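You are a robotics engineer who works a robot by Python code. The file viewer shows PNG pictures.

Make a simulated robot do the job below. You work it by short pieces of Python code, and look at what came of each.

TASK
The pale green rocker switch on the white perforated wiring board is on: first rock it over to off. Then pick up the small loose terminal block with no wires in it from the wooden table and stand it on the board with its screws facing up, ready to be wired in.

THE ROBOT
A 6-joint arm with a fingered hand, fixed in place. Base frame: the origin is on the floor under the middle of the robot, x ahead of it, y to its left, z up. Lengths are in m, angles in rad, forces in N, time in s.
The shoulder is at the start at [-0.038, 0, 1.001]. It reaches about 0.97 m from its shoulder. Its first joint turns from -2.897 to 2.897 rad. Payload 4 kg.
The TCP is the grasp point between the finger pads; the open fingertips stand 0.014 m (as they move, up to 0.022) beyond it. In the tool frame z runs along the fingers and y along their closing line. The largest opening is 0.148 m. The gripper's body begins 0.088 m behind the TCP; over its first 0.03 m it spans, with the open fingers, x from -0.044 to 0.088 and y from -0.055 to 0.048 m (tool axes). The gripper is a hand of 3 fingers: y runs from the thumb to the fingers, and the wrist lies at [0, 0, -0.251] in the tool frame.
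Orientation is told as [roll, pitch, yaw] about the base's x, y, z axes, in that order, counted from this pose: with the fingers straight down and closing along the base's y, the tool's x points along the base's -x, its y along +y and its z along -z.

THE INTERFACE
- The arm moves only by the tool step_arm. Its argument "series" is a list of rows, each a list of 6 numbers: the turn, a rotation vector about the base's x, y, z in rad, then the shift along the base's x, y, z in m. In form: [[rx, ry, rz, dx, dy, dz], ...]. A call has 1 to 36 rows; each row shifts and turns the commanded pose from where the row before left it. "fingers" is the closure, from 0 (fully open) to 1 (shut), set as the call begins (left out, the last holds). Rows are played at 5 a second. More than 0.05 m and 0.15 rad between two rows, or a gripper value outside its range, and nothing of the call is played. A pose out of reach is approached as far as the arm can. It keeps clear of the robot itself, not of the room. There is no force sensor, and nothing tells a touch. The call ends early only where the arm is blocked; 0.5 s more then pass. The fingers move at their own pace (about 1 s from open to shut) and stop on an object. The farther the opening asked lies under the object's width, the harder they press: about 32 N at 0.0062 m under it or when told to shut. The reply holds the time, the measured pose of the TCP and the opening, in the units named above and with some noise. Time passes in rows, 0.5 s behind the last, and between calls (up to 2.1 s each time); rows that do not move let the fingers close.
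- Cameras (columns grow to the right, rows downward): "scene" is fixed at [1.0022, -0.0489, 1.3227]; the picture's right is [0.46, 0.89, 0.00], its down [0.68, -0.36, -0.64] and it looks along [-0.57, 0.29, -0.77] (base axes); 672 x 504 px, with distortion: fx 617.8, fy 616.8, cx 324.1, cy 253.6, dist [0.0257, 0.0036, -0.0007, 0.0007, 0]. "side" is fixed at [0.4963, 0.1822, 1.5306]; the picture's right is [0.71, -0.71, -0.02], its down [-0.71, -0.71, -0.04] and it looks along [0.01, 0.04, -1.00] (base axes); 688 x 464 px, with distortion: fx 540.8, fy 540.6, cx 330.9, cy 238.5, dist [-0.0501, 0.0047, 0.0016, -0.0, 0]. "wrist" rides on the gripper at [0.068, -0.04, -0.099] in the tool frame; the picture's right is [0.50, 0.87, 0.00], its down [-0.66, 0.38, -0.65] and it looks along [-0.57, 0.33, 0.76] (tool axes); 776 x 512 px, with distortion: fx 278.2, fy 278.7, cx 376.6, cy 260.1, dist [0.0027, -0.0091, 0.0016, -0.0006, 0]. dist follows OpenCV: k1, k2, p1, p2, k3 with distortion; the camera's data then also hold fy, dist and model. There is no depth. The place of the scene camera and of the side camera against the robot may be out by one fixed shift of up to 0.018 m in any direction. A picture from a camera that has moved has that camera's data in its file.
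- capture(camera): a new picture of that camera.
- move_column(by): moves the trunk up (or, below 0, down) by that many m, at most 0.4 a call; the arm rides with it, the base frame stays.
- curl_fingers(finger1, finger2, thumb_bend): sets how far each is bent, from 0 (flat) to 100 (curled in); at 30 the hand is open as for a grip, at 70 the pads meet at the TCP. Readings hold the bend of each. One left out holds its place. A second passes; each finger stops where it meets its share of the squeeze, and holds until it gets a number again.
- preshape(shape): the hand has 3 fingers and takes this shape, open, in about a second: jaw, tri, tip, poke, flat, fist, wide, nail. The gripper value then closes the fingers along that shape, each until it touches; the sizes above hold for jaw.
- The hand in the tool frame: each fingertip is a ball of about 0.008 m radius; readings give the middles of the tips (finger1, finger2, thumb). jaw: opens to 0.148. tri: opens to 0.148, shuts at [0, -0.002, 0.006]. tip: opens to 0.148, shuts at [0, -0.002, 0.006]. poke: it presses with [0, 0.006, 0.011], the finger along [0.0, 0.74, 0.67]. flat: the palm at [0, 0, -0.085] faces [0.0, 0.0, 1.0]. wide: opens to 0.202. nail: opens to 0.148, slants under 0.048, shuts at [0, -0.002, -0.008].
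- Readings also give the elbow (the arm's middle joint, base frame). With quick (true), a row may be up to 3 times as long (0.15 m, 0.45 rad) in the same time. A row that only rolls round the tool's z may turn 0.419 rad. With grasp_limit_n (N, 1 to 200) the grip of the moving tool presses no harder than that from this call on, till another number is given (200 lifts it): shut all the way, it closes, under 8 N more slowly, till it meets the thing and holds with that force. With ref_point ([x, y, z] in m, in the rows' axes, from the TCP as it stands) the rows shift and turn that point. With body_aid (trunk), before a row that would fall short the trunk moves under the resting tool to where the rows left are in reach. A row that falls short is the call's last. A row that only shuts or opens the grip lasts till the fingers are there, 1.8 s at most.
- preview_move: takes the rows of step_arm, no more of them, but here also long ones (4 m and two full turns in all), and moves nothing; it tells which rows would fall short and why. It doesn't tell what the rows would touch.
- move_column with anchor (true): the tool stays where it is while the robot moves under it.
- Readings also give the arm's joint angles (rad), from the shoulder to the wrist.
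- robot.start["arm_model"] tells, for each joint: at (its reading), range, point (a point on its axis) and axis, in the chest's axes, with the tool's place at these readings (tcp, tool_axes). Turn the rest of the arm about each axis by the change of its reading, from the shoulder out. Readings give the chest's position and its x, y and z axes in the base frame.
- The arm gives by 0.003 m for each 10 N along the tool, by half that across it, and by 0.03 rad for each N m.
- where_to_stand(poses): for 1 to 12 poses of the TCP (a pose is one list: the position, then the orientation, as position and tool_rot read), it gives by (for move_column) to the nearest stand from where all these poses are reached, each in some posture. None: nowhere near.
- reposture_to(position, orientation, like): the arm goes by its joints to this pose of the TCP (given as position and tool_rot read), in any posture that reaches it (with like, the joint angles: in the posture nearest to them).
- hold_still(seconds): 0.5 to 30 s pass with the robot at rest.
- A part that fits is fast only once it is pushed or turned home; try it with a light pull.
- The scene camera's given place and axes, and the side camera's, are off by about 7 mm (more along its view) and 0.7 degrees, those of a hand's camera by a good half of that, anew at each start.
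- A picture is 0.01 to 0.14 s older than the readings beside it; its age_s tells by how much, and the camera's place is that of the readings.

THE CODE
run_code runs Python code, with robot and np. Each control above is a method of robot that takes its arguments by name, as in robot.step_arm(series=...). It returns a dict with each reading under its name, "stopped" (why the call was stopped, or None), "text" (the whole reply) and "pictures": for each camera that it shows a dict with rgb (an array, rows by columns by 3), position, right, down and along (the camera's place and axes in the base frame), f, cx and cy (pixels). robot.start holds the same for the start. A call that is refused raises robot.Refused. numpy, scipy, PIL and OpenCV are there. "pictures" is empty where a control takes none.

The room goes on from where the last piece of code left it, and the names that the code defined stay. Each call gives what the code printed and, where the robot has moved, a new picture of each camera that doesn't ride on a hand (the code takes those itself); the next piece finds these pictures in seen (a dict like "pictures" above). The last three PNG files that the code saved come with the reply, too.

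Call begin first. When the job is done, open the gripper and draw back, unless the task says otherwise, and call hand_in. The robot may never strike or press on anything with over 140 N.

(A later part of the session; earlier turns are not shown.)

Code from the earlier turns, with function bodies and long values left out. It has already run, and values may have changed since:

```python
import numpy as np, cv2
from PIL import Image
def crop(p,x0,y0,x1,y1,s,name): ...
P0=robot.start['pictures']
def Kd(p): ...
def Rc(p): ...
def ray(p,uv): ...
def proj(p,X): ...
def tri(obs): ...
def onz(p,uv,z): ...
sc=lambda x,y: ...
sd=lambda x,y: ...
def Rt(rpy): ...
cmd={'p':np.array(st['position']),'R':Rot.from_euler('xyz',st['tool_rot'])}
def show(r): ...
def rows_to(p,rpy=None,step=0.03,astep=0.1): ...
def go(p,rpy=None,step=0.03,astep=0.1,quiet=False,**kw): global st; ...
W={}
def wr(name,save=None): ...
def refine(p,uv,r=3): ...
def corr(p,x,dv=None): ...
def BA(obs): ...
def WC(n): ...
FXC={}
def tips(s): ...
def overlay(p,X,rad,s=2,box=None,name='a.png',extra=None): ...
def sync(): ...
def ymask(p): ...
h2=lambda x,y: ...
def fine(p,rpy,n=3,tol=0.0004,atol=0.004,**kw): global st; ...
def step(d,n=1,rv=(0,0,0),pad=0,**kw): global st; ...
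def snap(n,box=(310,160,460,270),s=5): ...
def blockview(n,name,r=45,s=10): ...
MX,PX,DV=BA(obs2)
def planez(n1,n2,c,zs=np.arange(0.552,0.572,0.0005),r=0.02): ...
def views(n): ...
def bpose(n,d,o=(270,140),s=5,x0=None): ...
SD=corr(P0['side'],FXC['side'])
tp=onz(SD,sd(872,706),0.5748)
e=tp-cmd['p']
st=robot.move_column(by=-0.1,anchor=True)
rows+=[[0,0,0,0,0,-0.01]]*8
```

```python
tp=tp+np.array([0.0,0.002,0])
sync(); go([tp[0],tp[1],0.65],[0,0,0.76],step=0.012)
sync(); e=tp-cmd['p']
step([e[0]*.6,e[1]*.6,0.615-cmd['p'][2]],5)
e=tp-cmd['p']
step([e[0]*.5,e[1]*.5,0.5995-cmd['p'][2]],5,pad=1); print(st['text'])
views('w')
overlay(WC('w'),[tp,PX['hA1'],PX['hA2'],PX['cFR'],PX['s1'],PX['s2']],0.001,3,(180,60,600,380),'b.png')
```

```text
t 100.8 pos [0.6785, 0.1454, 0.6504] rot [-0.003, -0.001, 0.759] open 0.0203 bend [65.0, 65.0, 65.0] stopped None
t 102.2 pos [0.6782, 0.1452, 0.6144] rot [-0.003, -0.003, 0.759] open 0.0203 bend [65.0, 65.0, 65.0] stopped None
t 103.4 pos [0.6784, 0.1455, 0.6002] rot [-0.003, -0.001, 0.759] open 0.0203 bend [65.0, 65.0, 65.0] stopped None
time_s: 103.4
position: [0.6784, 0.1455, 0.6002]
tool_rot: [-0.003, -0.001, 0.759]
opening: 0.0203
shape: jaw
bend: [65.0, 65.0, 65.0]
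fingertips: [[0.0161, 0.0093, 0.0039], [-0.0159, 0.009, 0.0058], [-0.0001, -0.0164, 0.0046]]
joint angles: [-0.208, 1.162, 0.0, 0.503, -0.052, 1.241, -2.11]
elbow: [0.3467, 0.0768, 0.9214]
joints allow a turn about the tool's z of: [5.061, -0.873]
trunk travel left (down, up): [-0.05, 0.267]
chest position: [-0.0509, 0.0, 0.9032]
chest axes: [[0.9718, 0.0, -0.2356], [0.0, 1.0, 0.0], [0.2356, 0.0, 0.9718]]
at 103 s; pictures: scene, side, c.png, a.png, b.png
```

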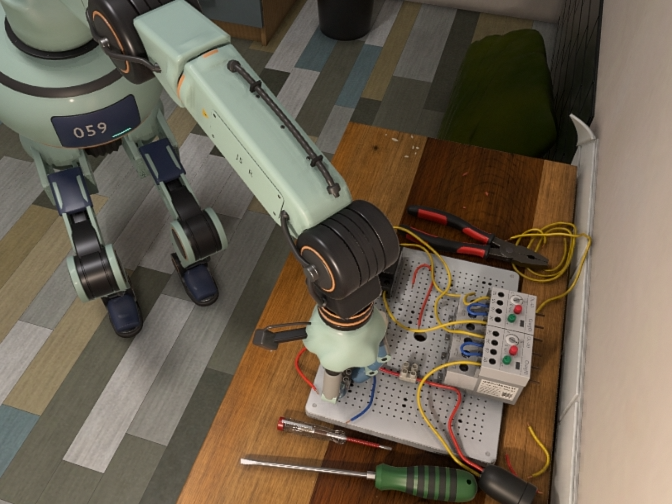

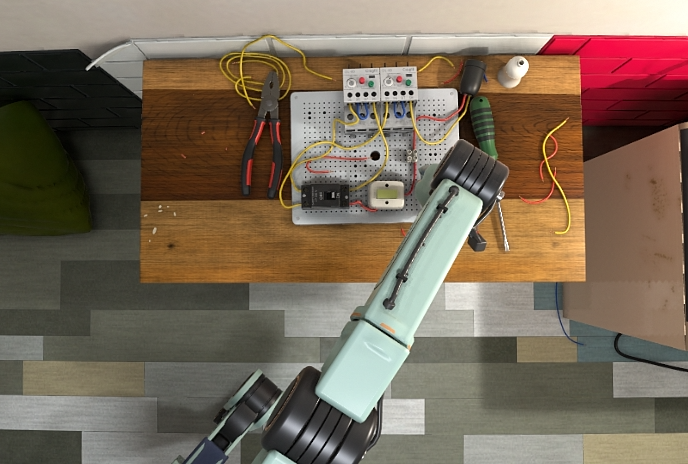

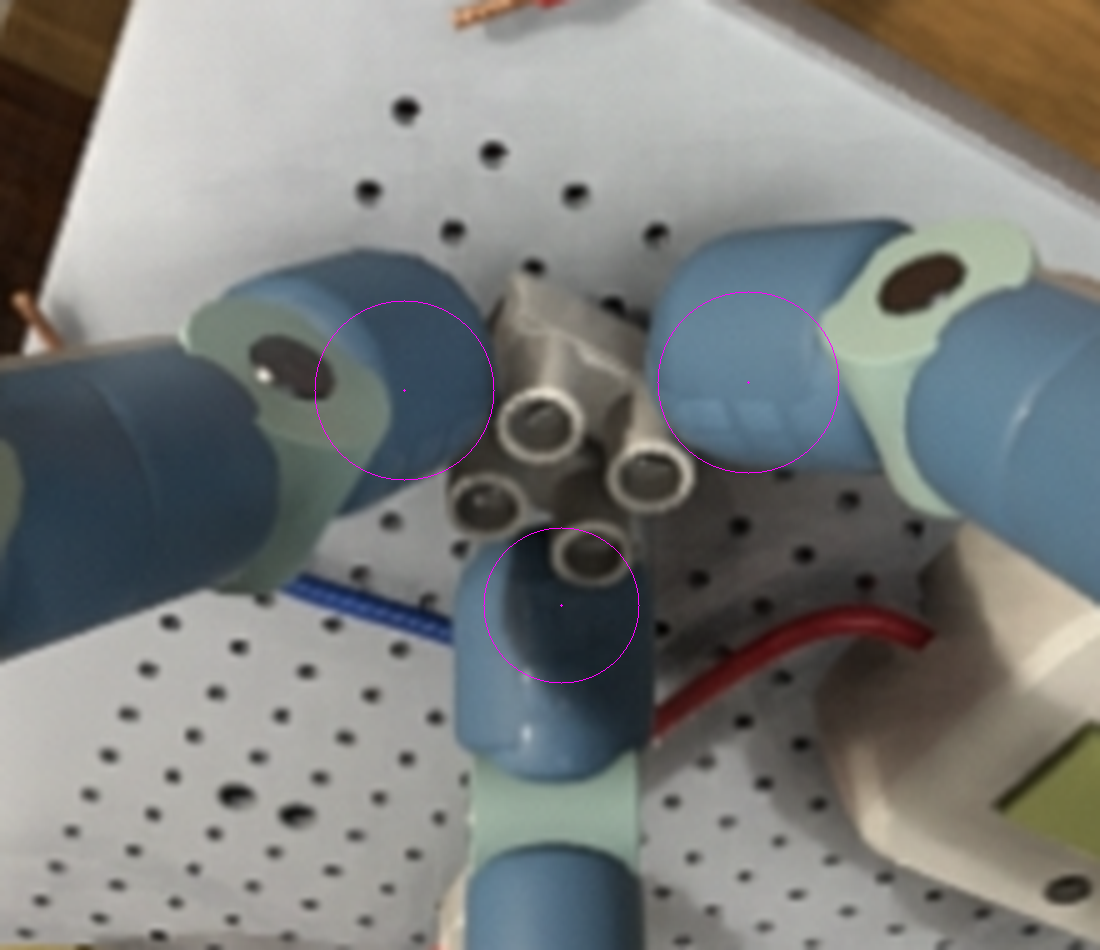

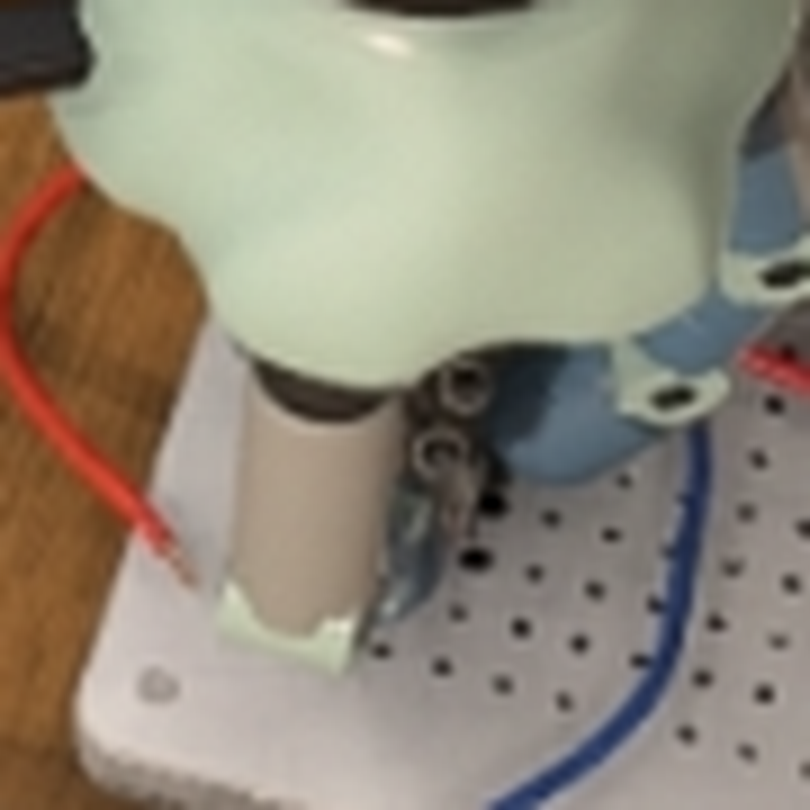

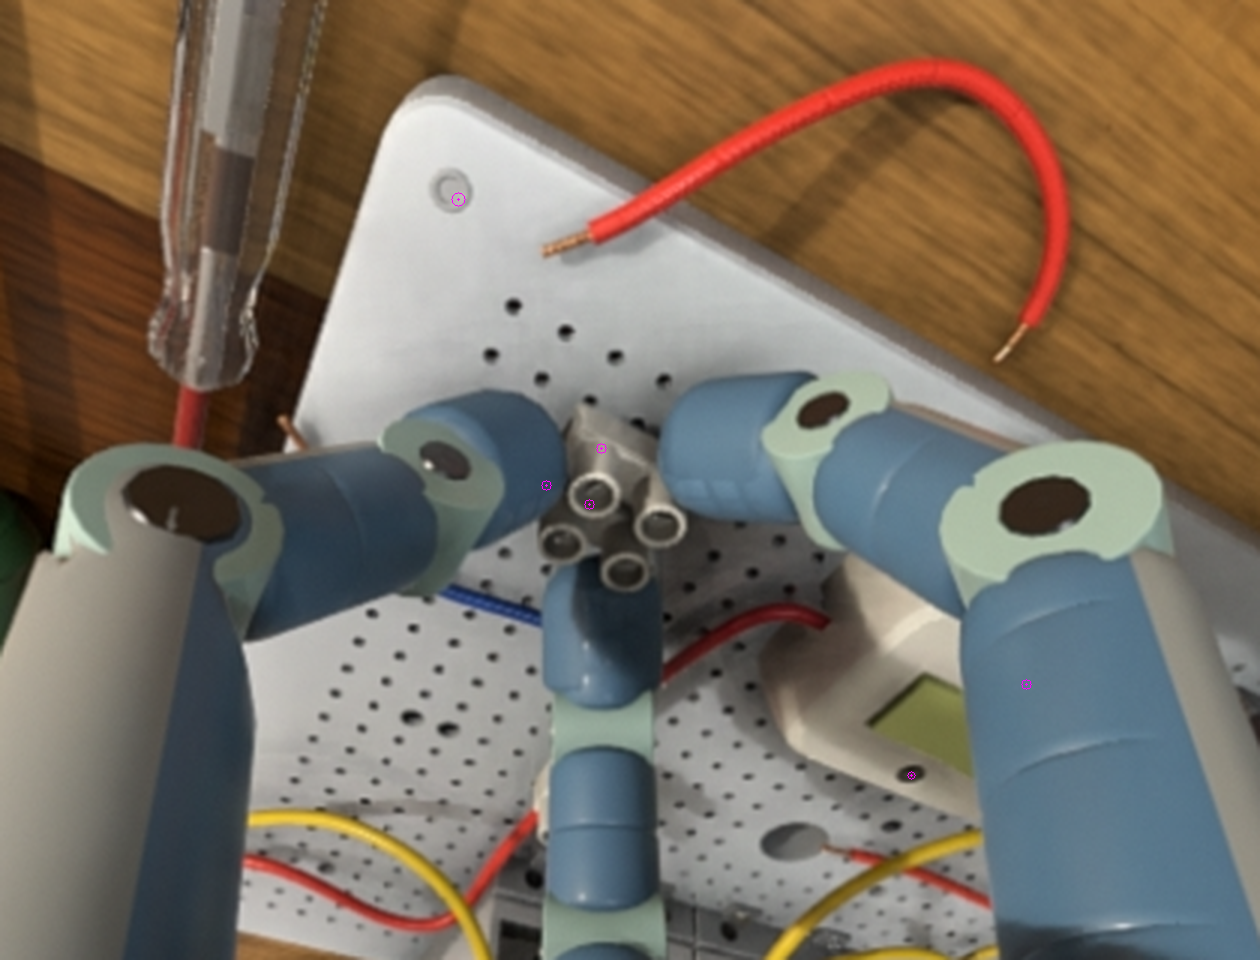

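```python
ims=[snap('x',(340,170,430,270),6)]
for dz in (-0.003,-0.002,-0.0015,-0.001):
    step([0,0,dz],2,pad=1); print(st['fingertips']); ims.append(snap('x',(340,170,430,270),6))
    if st['position'][2]<=0.5930: break
while len(ims)<6: ims.append(ims[-1]*0)
Image.fromarray(np.vstack([np.hstack(ims[:3]),np.hstack(ims[3:])])).save('a.png')
```

```text
t 104.1 pos [0.6803, 0.1444, 0.5964] rot [-0.004, -0.003, 0.759] open 0.0203 bend [65.0, 65.0, 65.0] stopped None
[[0.0161, 0.0093, 0.0039], [-0.0159, 0.009, 0.0058], [-0.0001, -0.0164, 0.0046]]
t 104.9 pos [0.6805, 0.1465, 0.5947] rot [-0.004, -0.004, 0.755] open 0.0203 bend [65.0, 65.0, 65.0] stopped None
[[0.0161, 0.0093, 0.0039], [-0.0159, 0.009, 0.0058], [-0.0001, -0.0164, 0.0046]]
t 105.6 pos [0.6805, 0.1447, 0.5914] rot [-0.003, -0.002, 0.756] open 0.0204 bend [65.0, 65.0, 65.0] stopped None
[[0.0161, 0.0093, 0.0039], [-0.0159, 0.009, 0.0058], [-0.0006, -0.015, 0.005]]
at 106 s; pictures: scene, side, a.png
```

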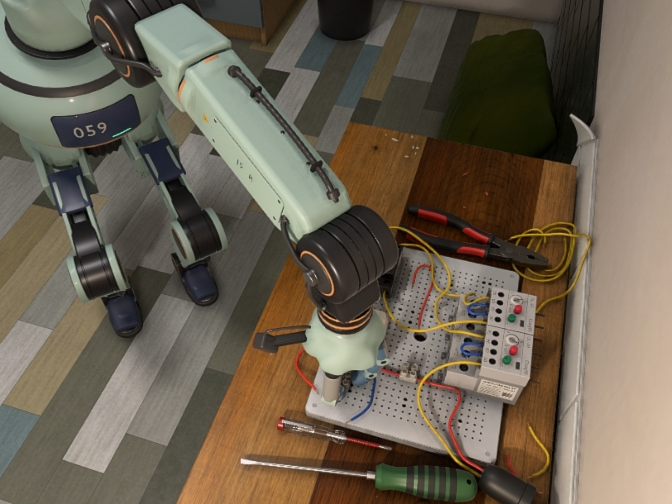

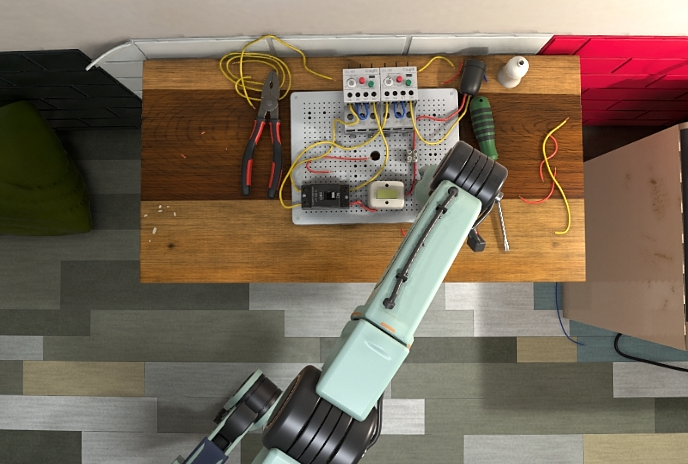

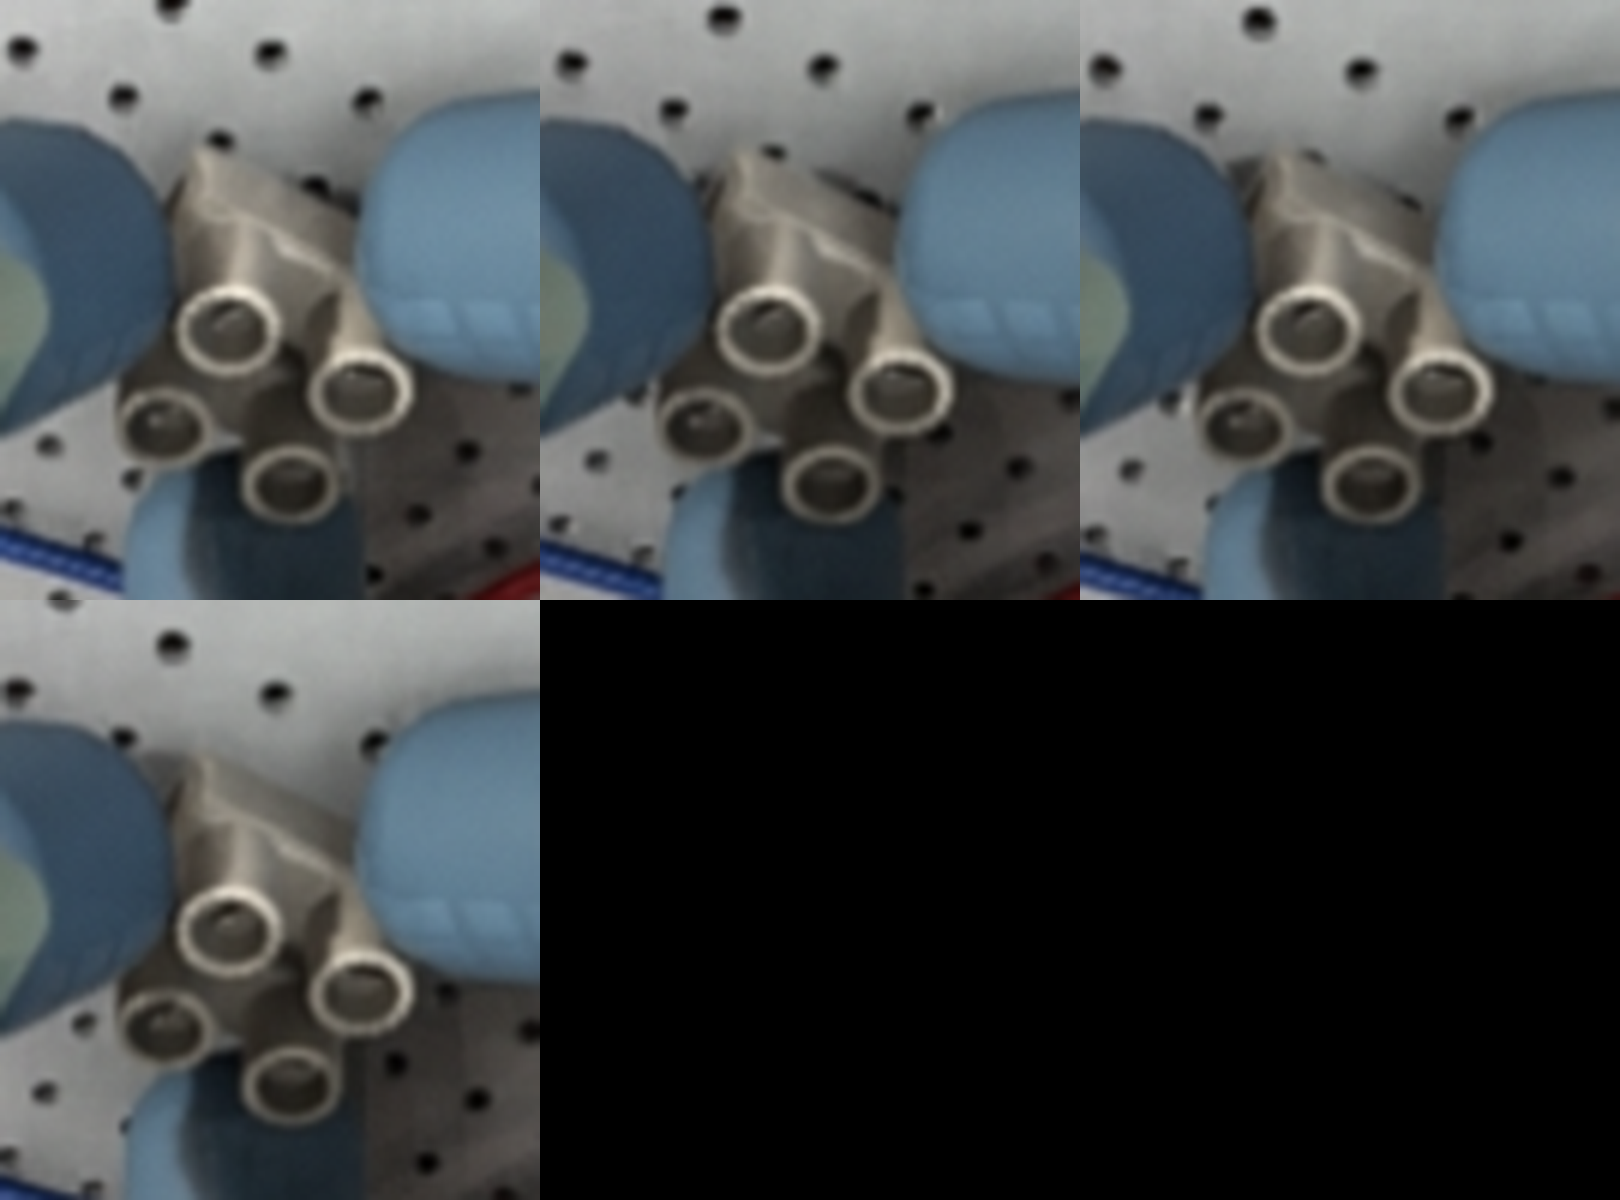

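```python
a=snap('x0',(340,170,430,270),8)
step([0,0,-0.0008],1,pad=2); print(st['fingertips'])
b=snap('x1',(340,170,430,270),8)
Image.fromarray(np.hstack([a,b])).save('a.png')
g=lambda n,box:W[n]['rgb'][box[1]:box[3],box[0]:box[2]].astype(np.float32).mean(2)
print('block',cv2.phaseCorrelate(g('x0',(362,212,410,260)),g('x1',(362,212,410,260))))
print('board',cv2.phaseCorrelate(g('x0',(335,150,405,195)),g('x1',(335,150,405,195))))
```

```text
t 106.3 pos [0.6805, 0.1447, 0.5915] rot [-0.003, -0.002, 0.756] open 0.0204 bend [65.0, 65.0, 65.0] stopped None
[[0.0161, 0.0093, 0.0039], [-0.0159, 0.009, 0.0058], [-0.0006, -0.015, 0.005]]
block ((0.07304761814289051, -0.14122125054016976), 0.9921303988537855)
board ((0.07706442716960993, 0.4302294552375514), 0.971688382419539)
at 106 s; pictures: scene, side, a.png
```

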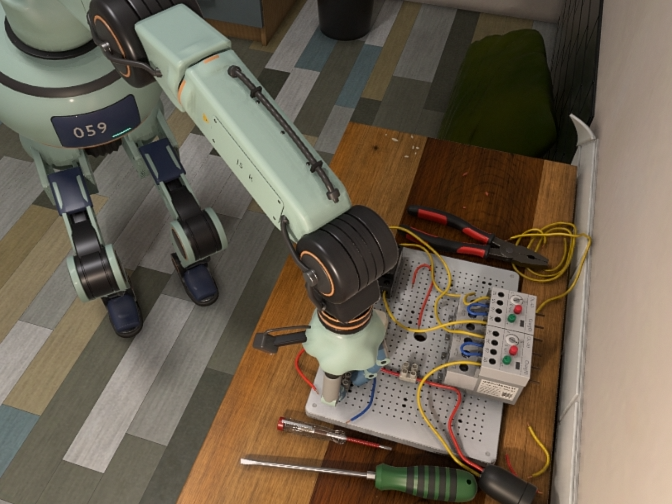

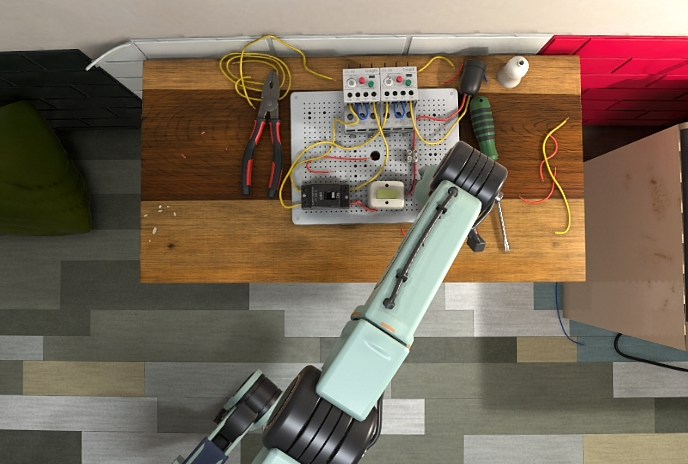

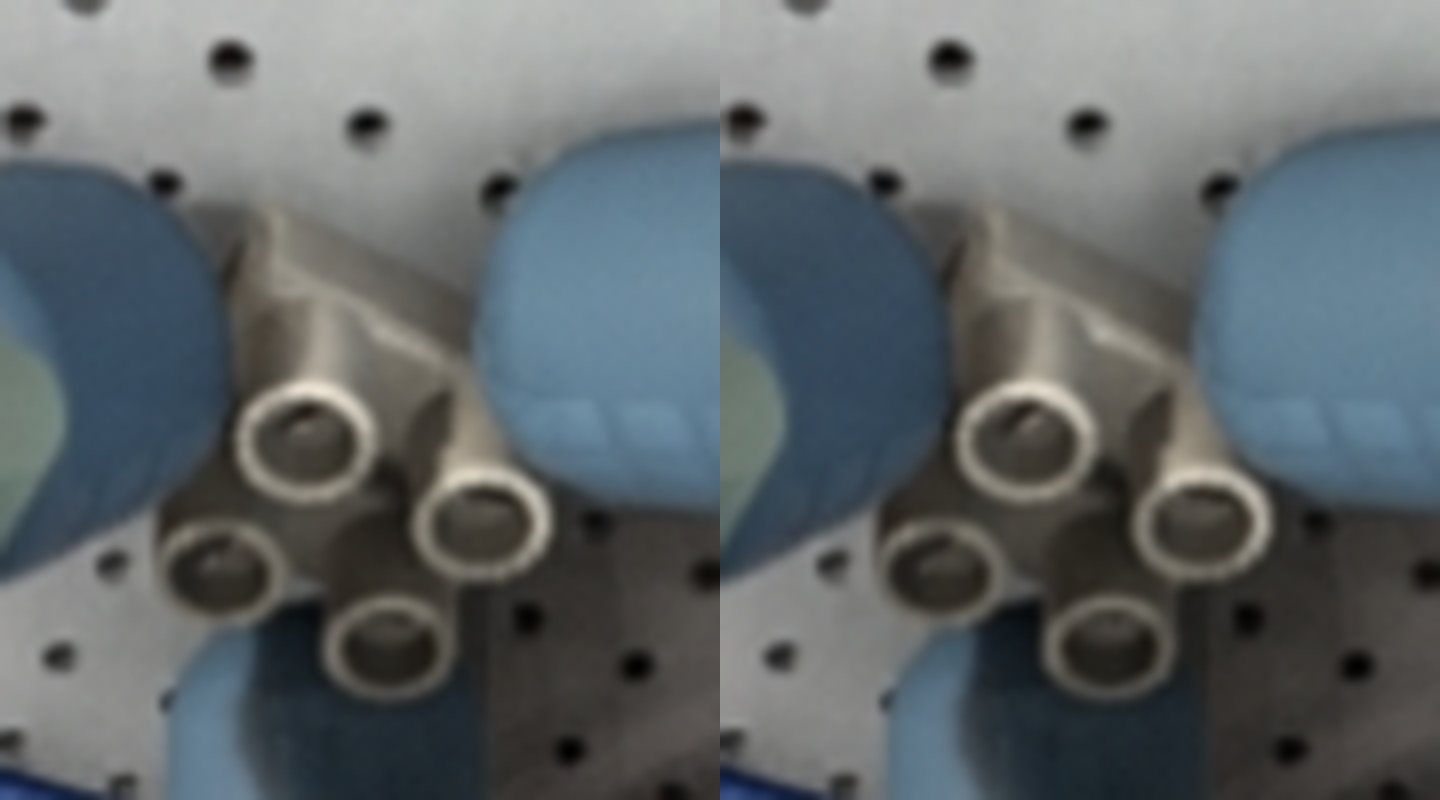

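```python
step([0,0,0],4,fingers=0.82); print(st['fingertips'])
step([0,0,0],4,fingers=0.75); print(st['fingertips'])
views('y')
```

```text
t 107.7 pos [0.6789, 0.1452, 0.592] rot [-0.003, -0.002, 0.756] open 0.0267 bend [63.0, 63.0, 63.0] stopped None
[[0.0176, 0.0093, 0.0057], [-0.0182, 0.0104, 0.0062], [-0.0003, -0.0209, 0.0061]]
t 108.9 pos [0.6789, 0.1452, 0.592] rot [-0.003, -0.002, 0.756] open 0.0375 bend [60.0, 60.0, 60.0] stopped None
[[0.0231, 0.013, 0.0053], [-0.0228, 0.0132, 0.0062], [-0.0001, -0.027, 0.006]]
at 109 s; pictures: scene, side, c.png, a.png
```

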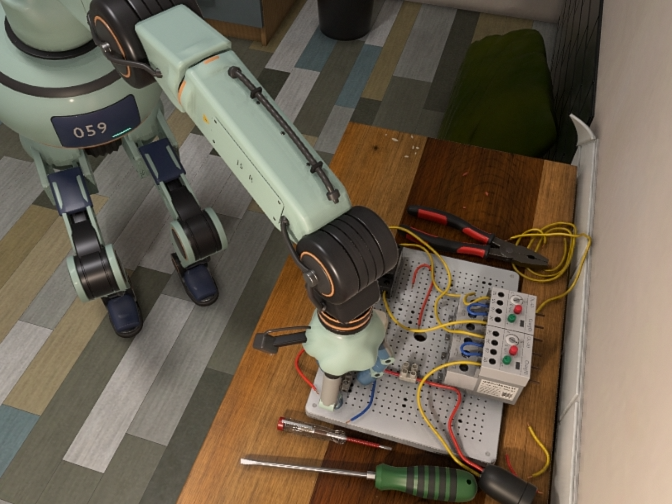

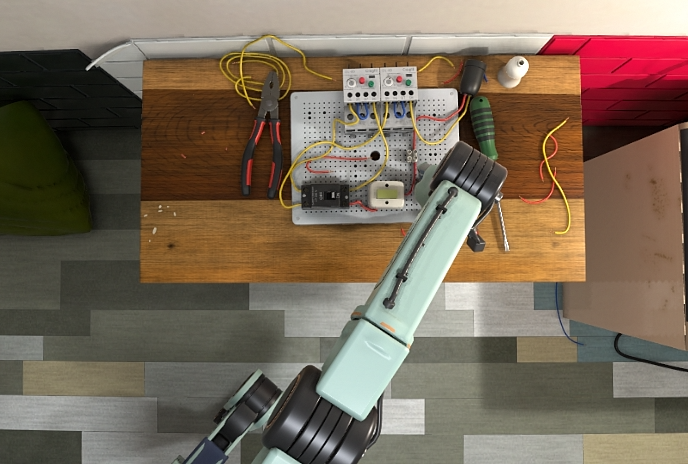

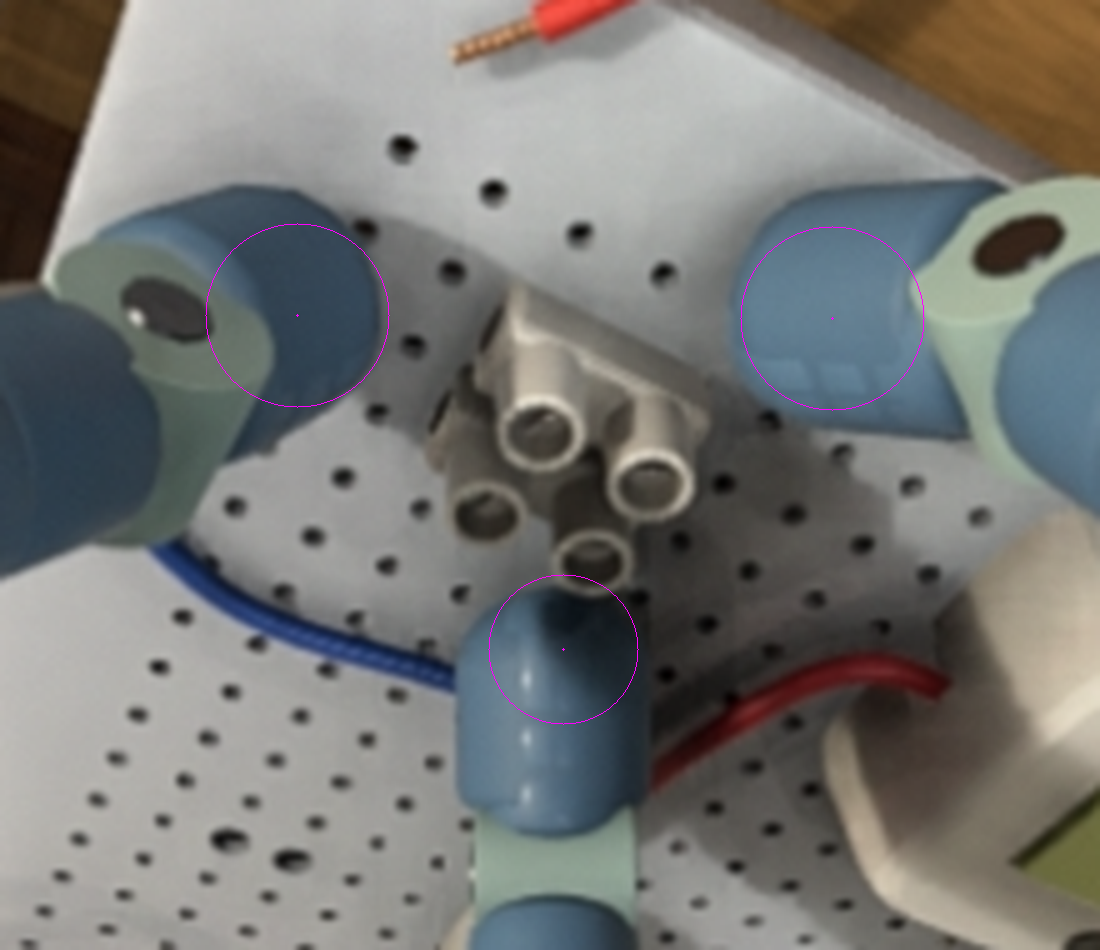

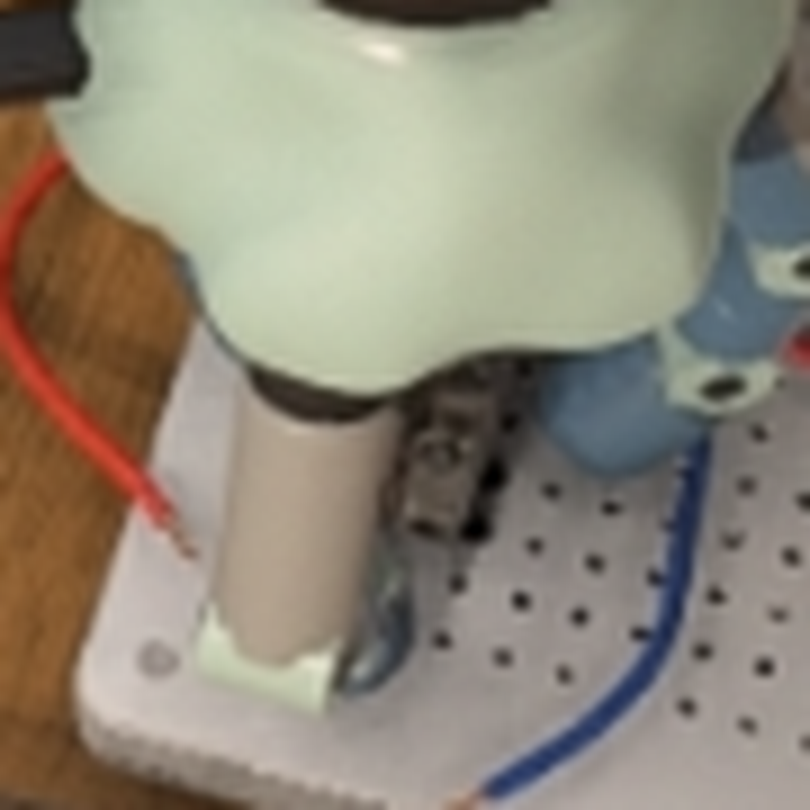

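```python
step([0,0,0.03],5)
step([0,0,0.07],4)
step([0,0,0],4,fingers=0.0,grasp_limit_n=200)
sync(); go([0.62,0.15,0.71],[0,0,0.0]); st=robot.hold_still(seconds=0.5)
wr('z'); crop(W['z'],260,70,600,310,4,'c.png')
sync(); go([0.50,0.0,0.82],[0,0,0]); st=robot.hold_still(seconds=2); show(st)
pS=robot.capture(camera='scene')['pictures']['scene']; pD=robot.capture(camera='side')['pictures']['side']
def pair(a,b,box,s,name):
    f=lambda p:np.array(Image.fromarray(p['rgb']).crop(box).resize(((box[2]-box[0])*s,(box[3]-box[1])*s),Image.LANCZOS))
    Image.fromarray(np.hstack([f(a),f(b)])).save(name)
pair(P0['scene'],pS,(285,215,445,440),5,'a.png')
pair(P0['side'],pD,(230,50,530,270),3,'b.png')
```

```text
t 110.3 pos [0.6792, 0.1444, 0.6231] rot [-0.004, -0.004, 0.756] open 0.0375 bend [60.0, 60.0, 60.0] stopped None
t 111.6 pos [0.6787, 0.1458, 0.6952] rot [-0.004, -0.004, 0.758] open 0.0375 bend [60.0, 60.0, 60.0] stopped None
t 113.3 pos [0.6788, 0.1458, 0.695] rot [-0.004, -0.004, 0.758] open 0.1478 bend [30.0, 30.0, 30.0] stopped None
t 115.3 pos [0.6207, 0.1506, 0.7073] rot [0.002, 0.001, -0.001] open 0.1478 bend [30.0, 30.0, 30.0] stopped None
t 117.8 pos [0.5015, -0.0009, 0.8211] rot [0.004, 0.001, 0.001] open 0.1478 bend [30.0, 30.0, 30.0] stopped None
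t 119.8 pos [0.5017, -0.0006, 0.8209] rot [0.002, 0.003, 0.001] open 0.1478 bend [30.0, 30.0, 30.0] stopped None
at 120 s; pictures: scene, side, c.png, a.png, b.png
```

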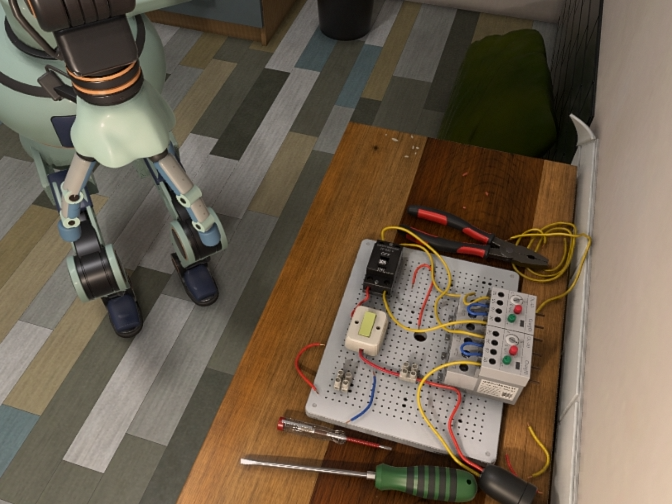

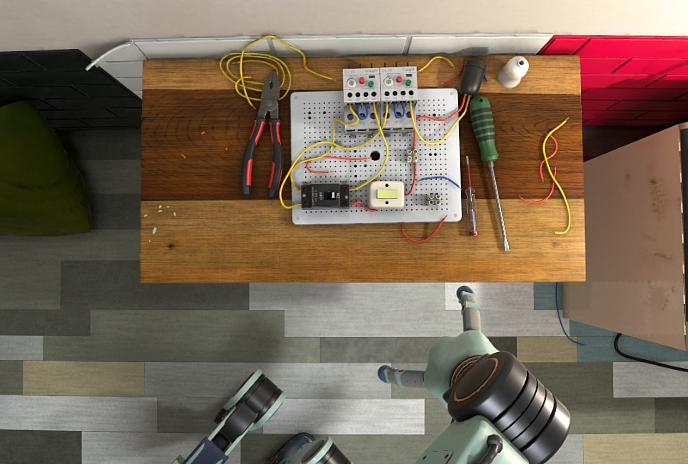

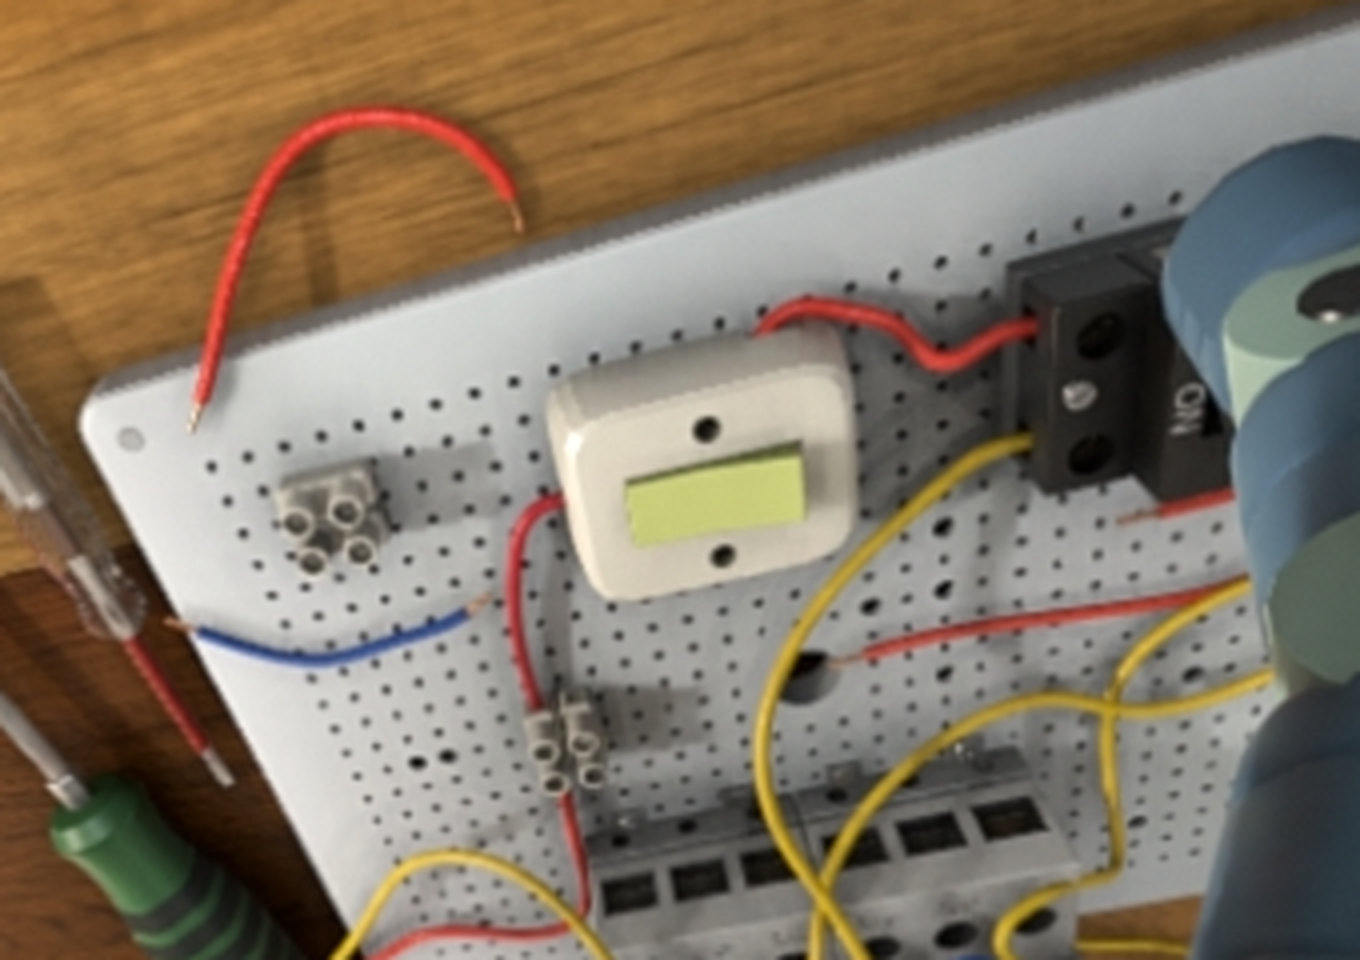

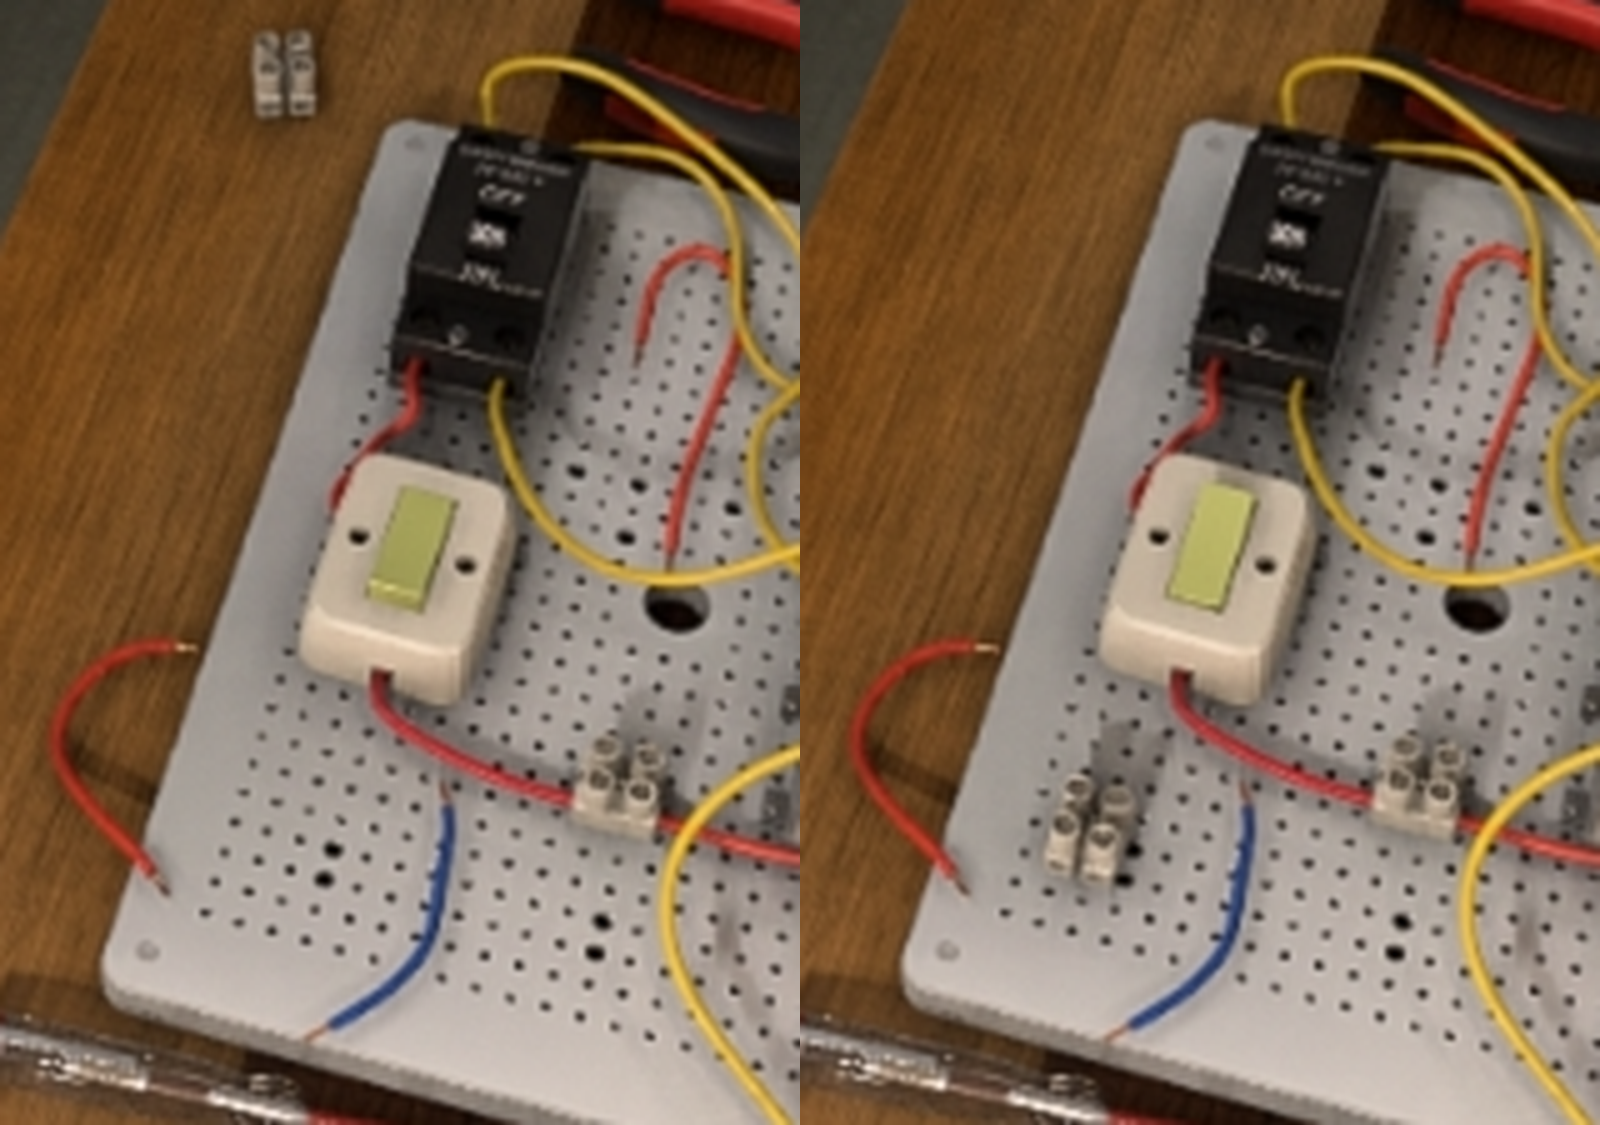

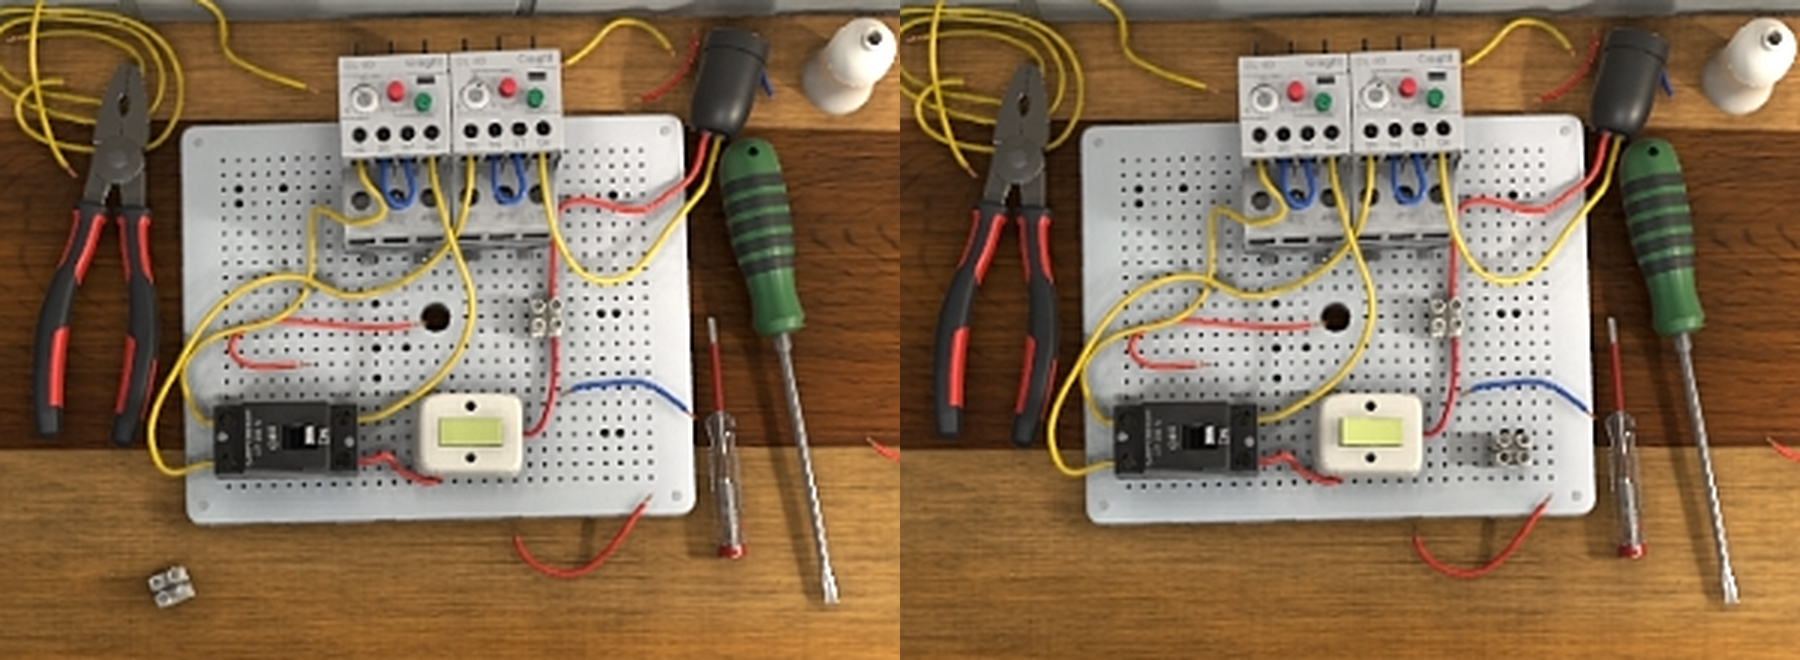

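Request:
hand_in()

```text
Handed in.
```

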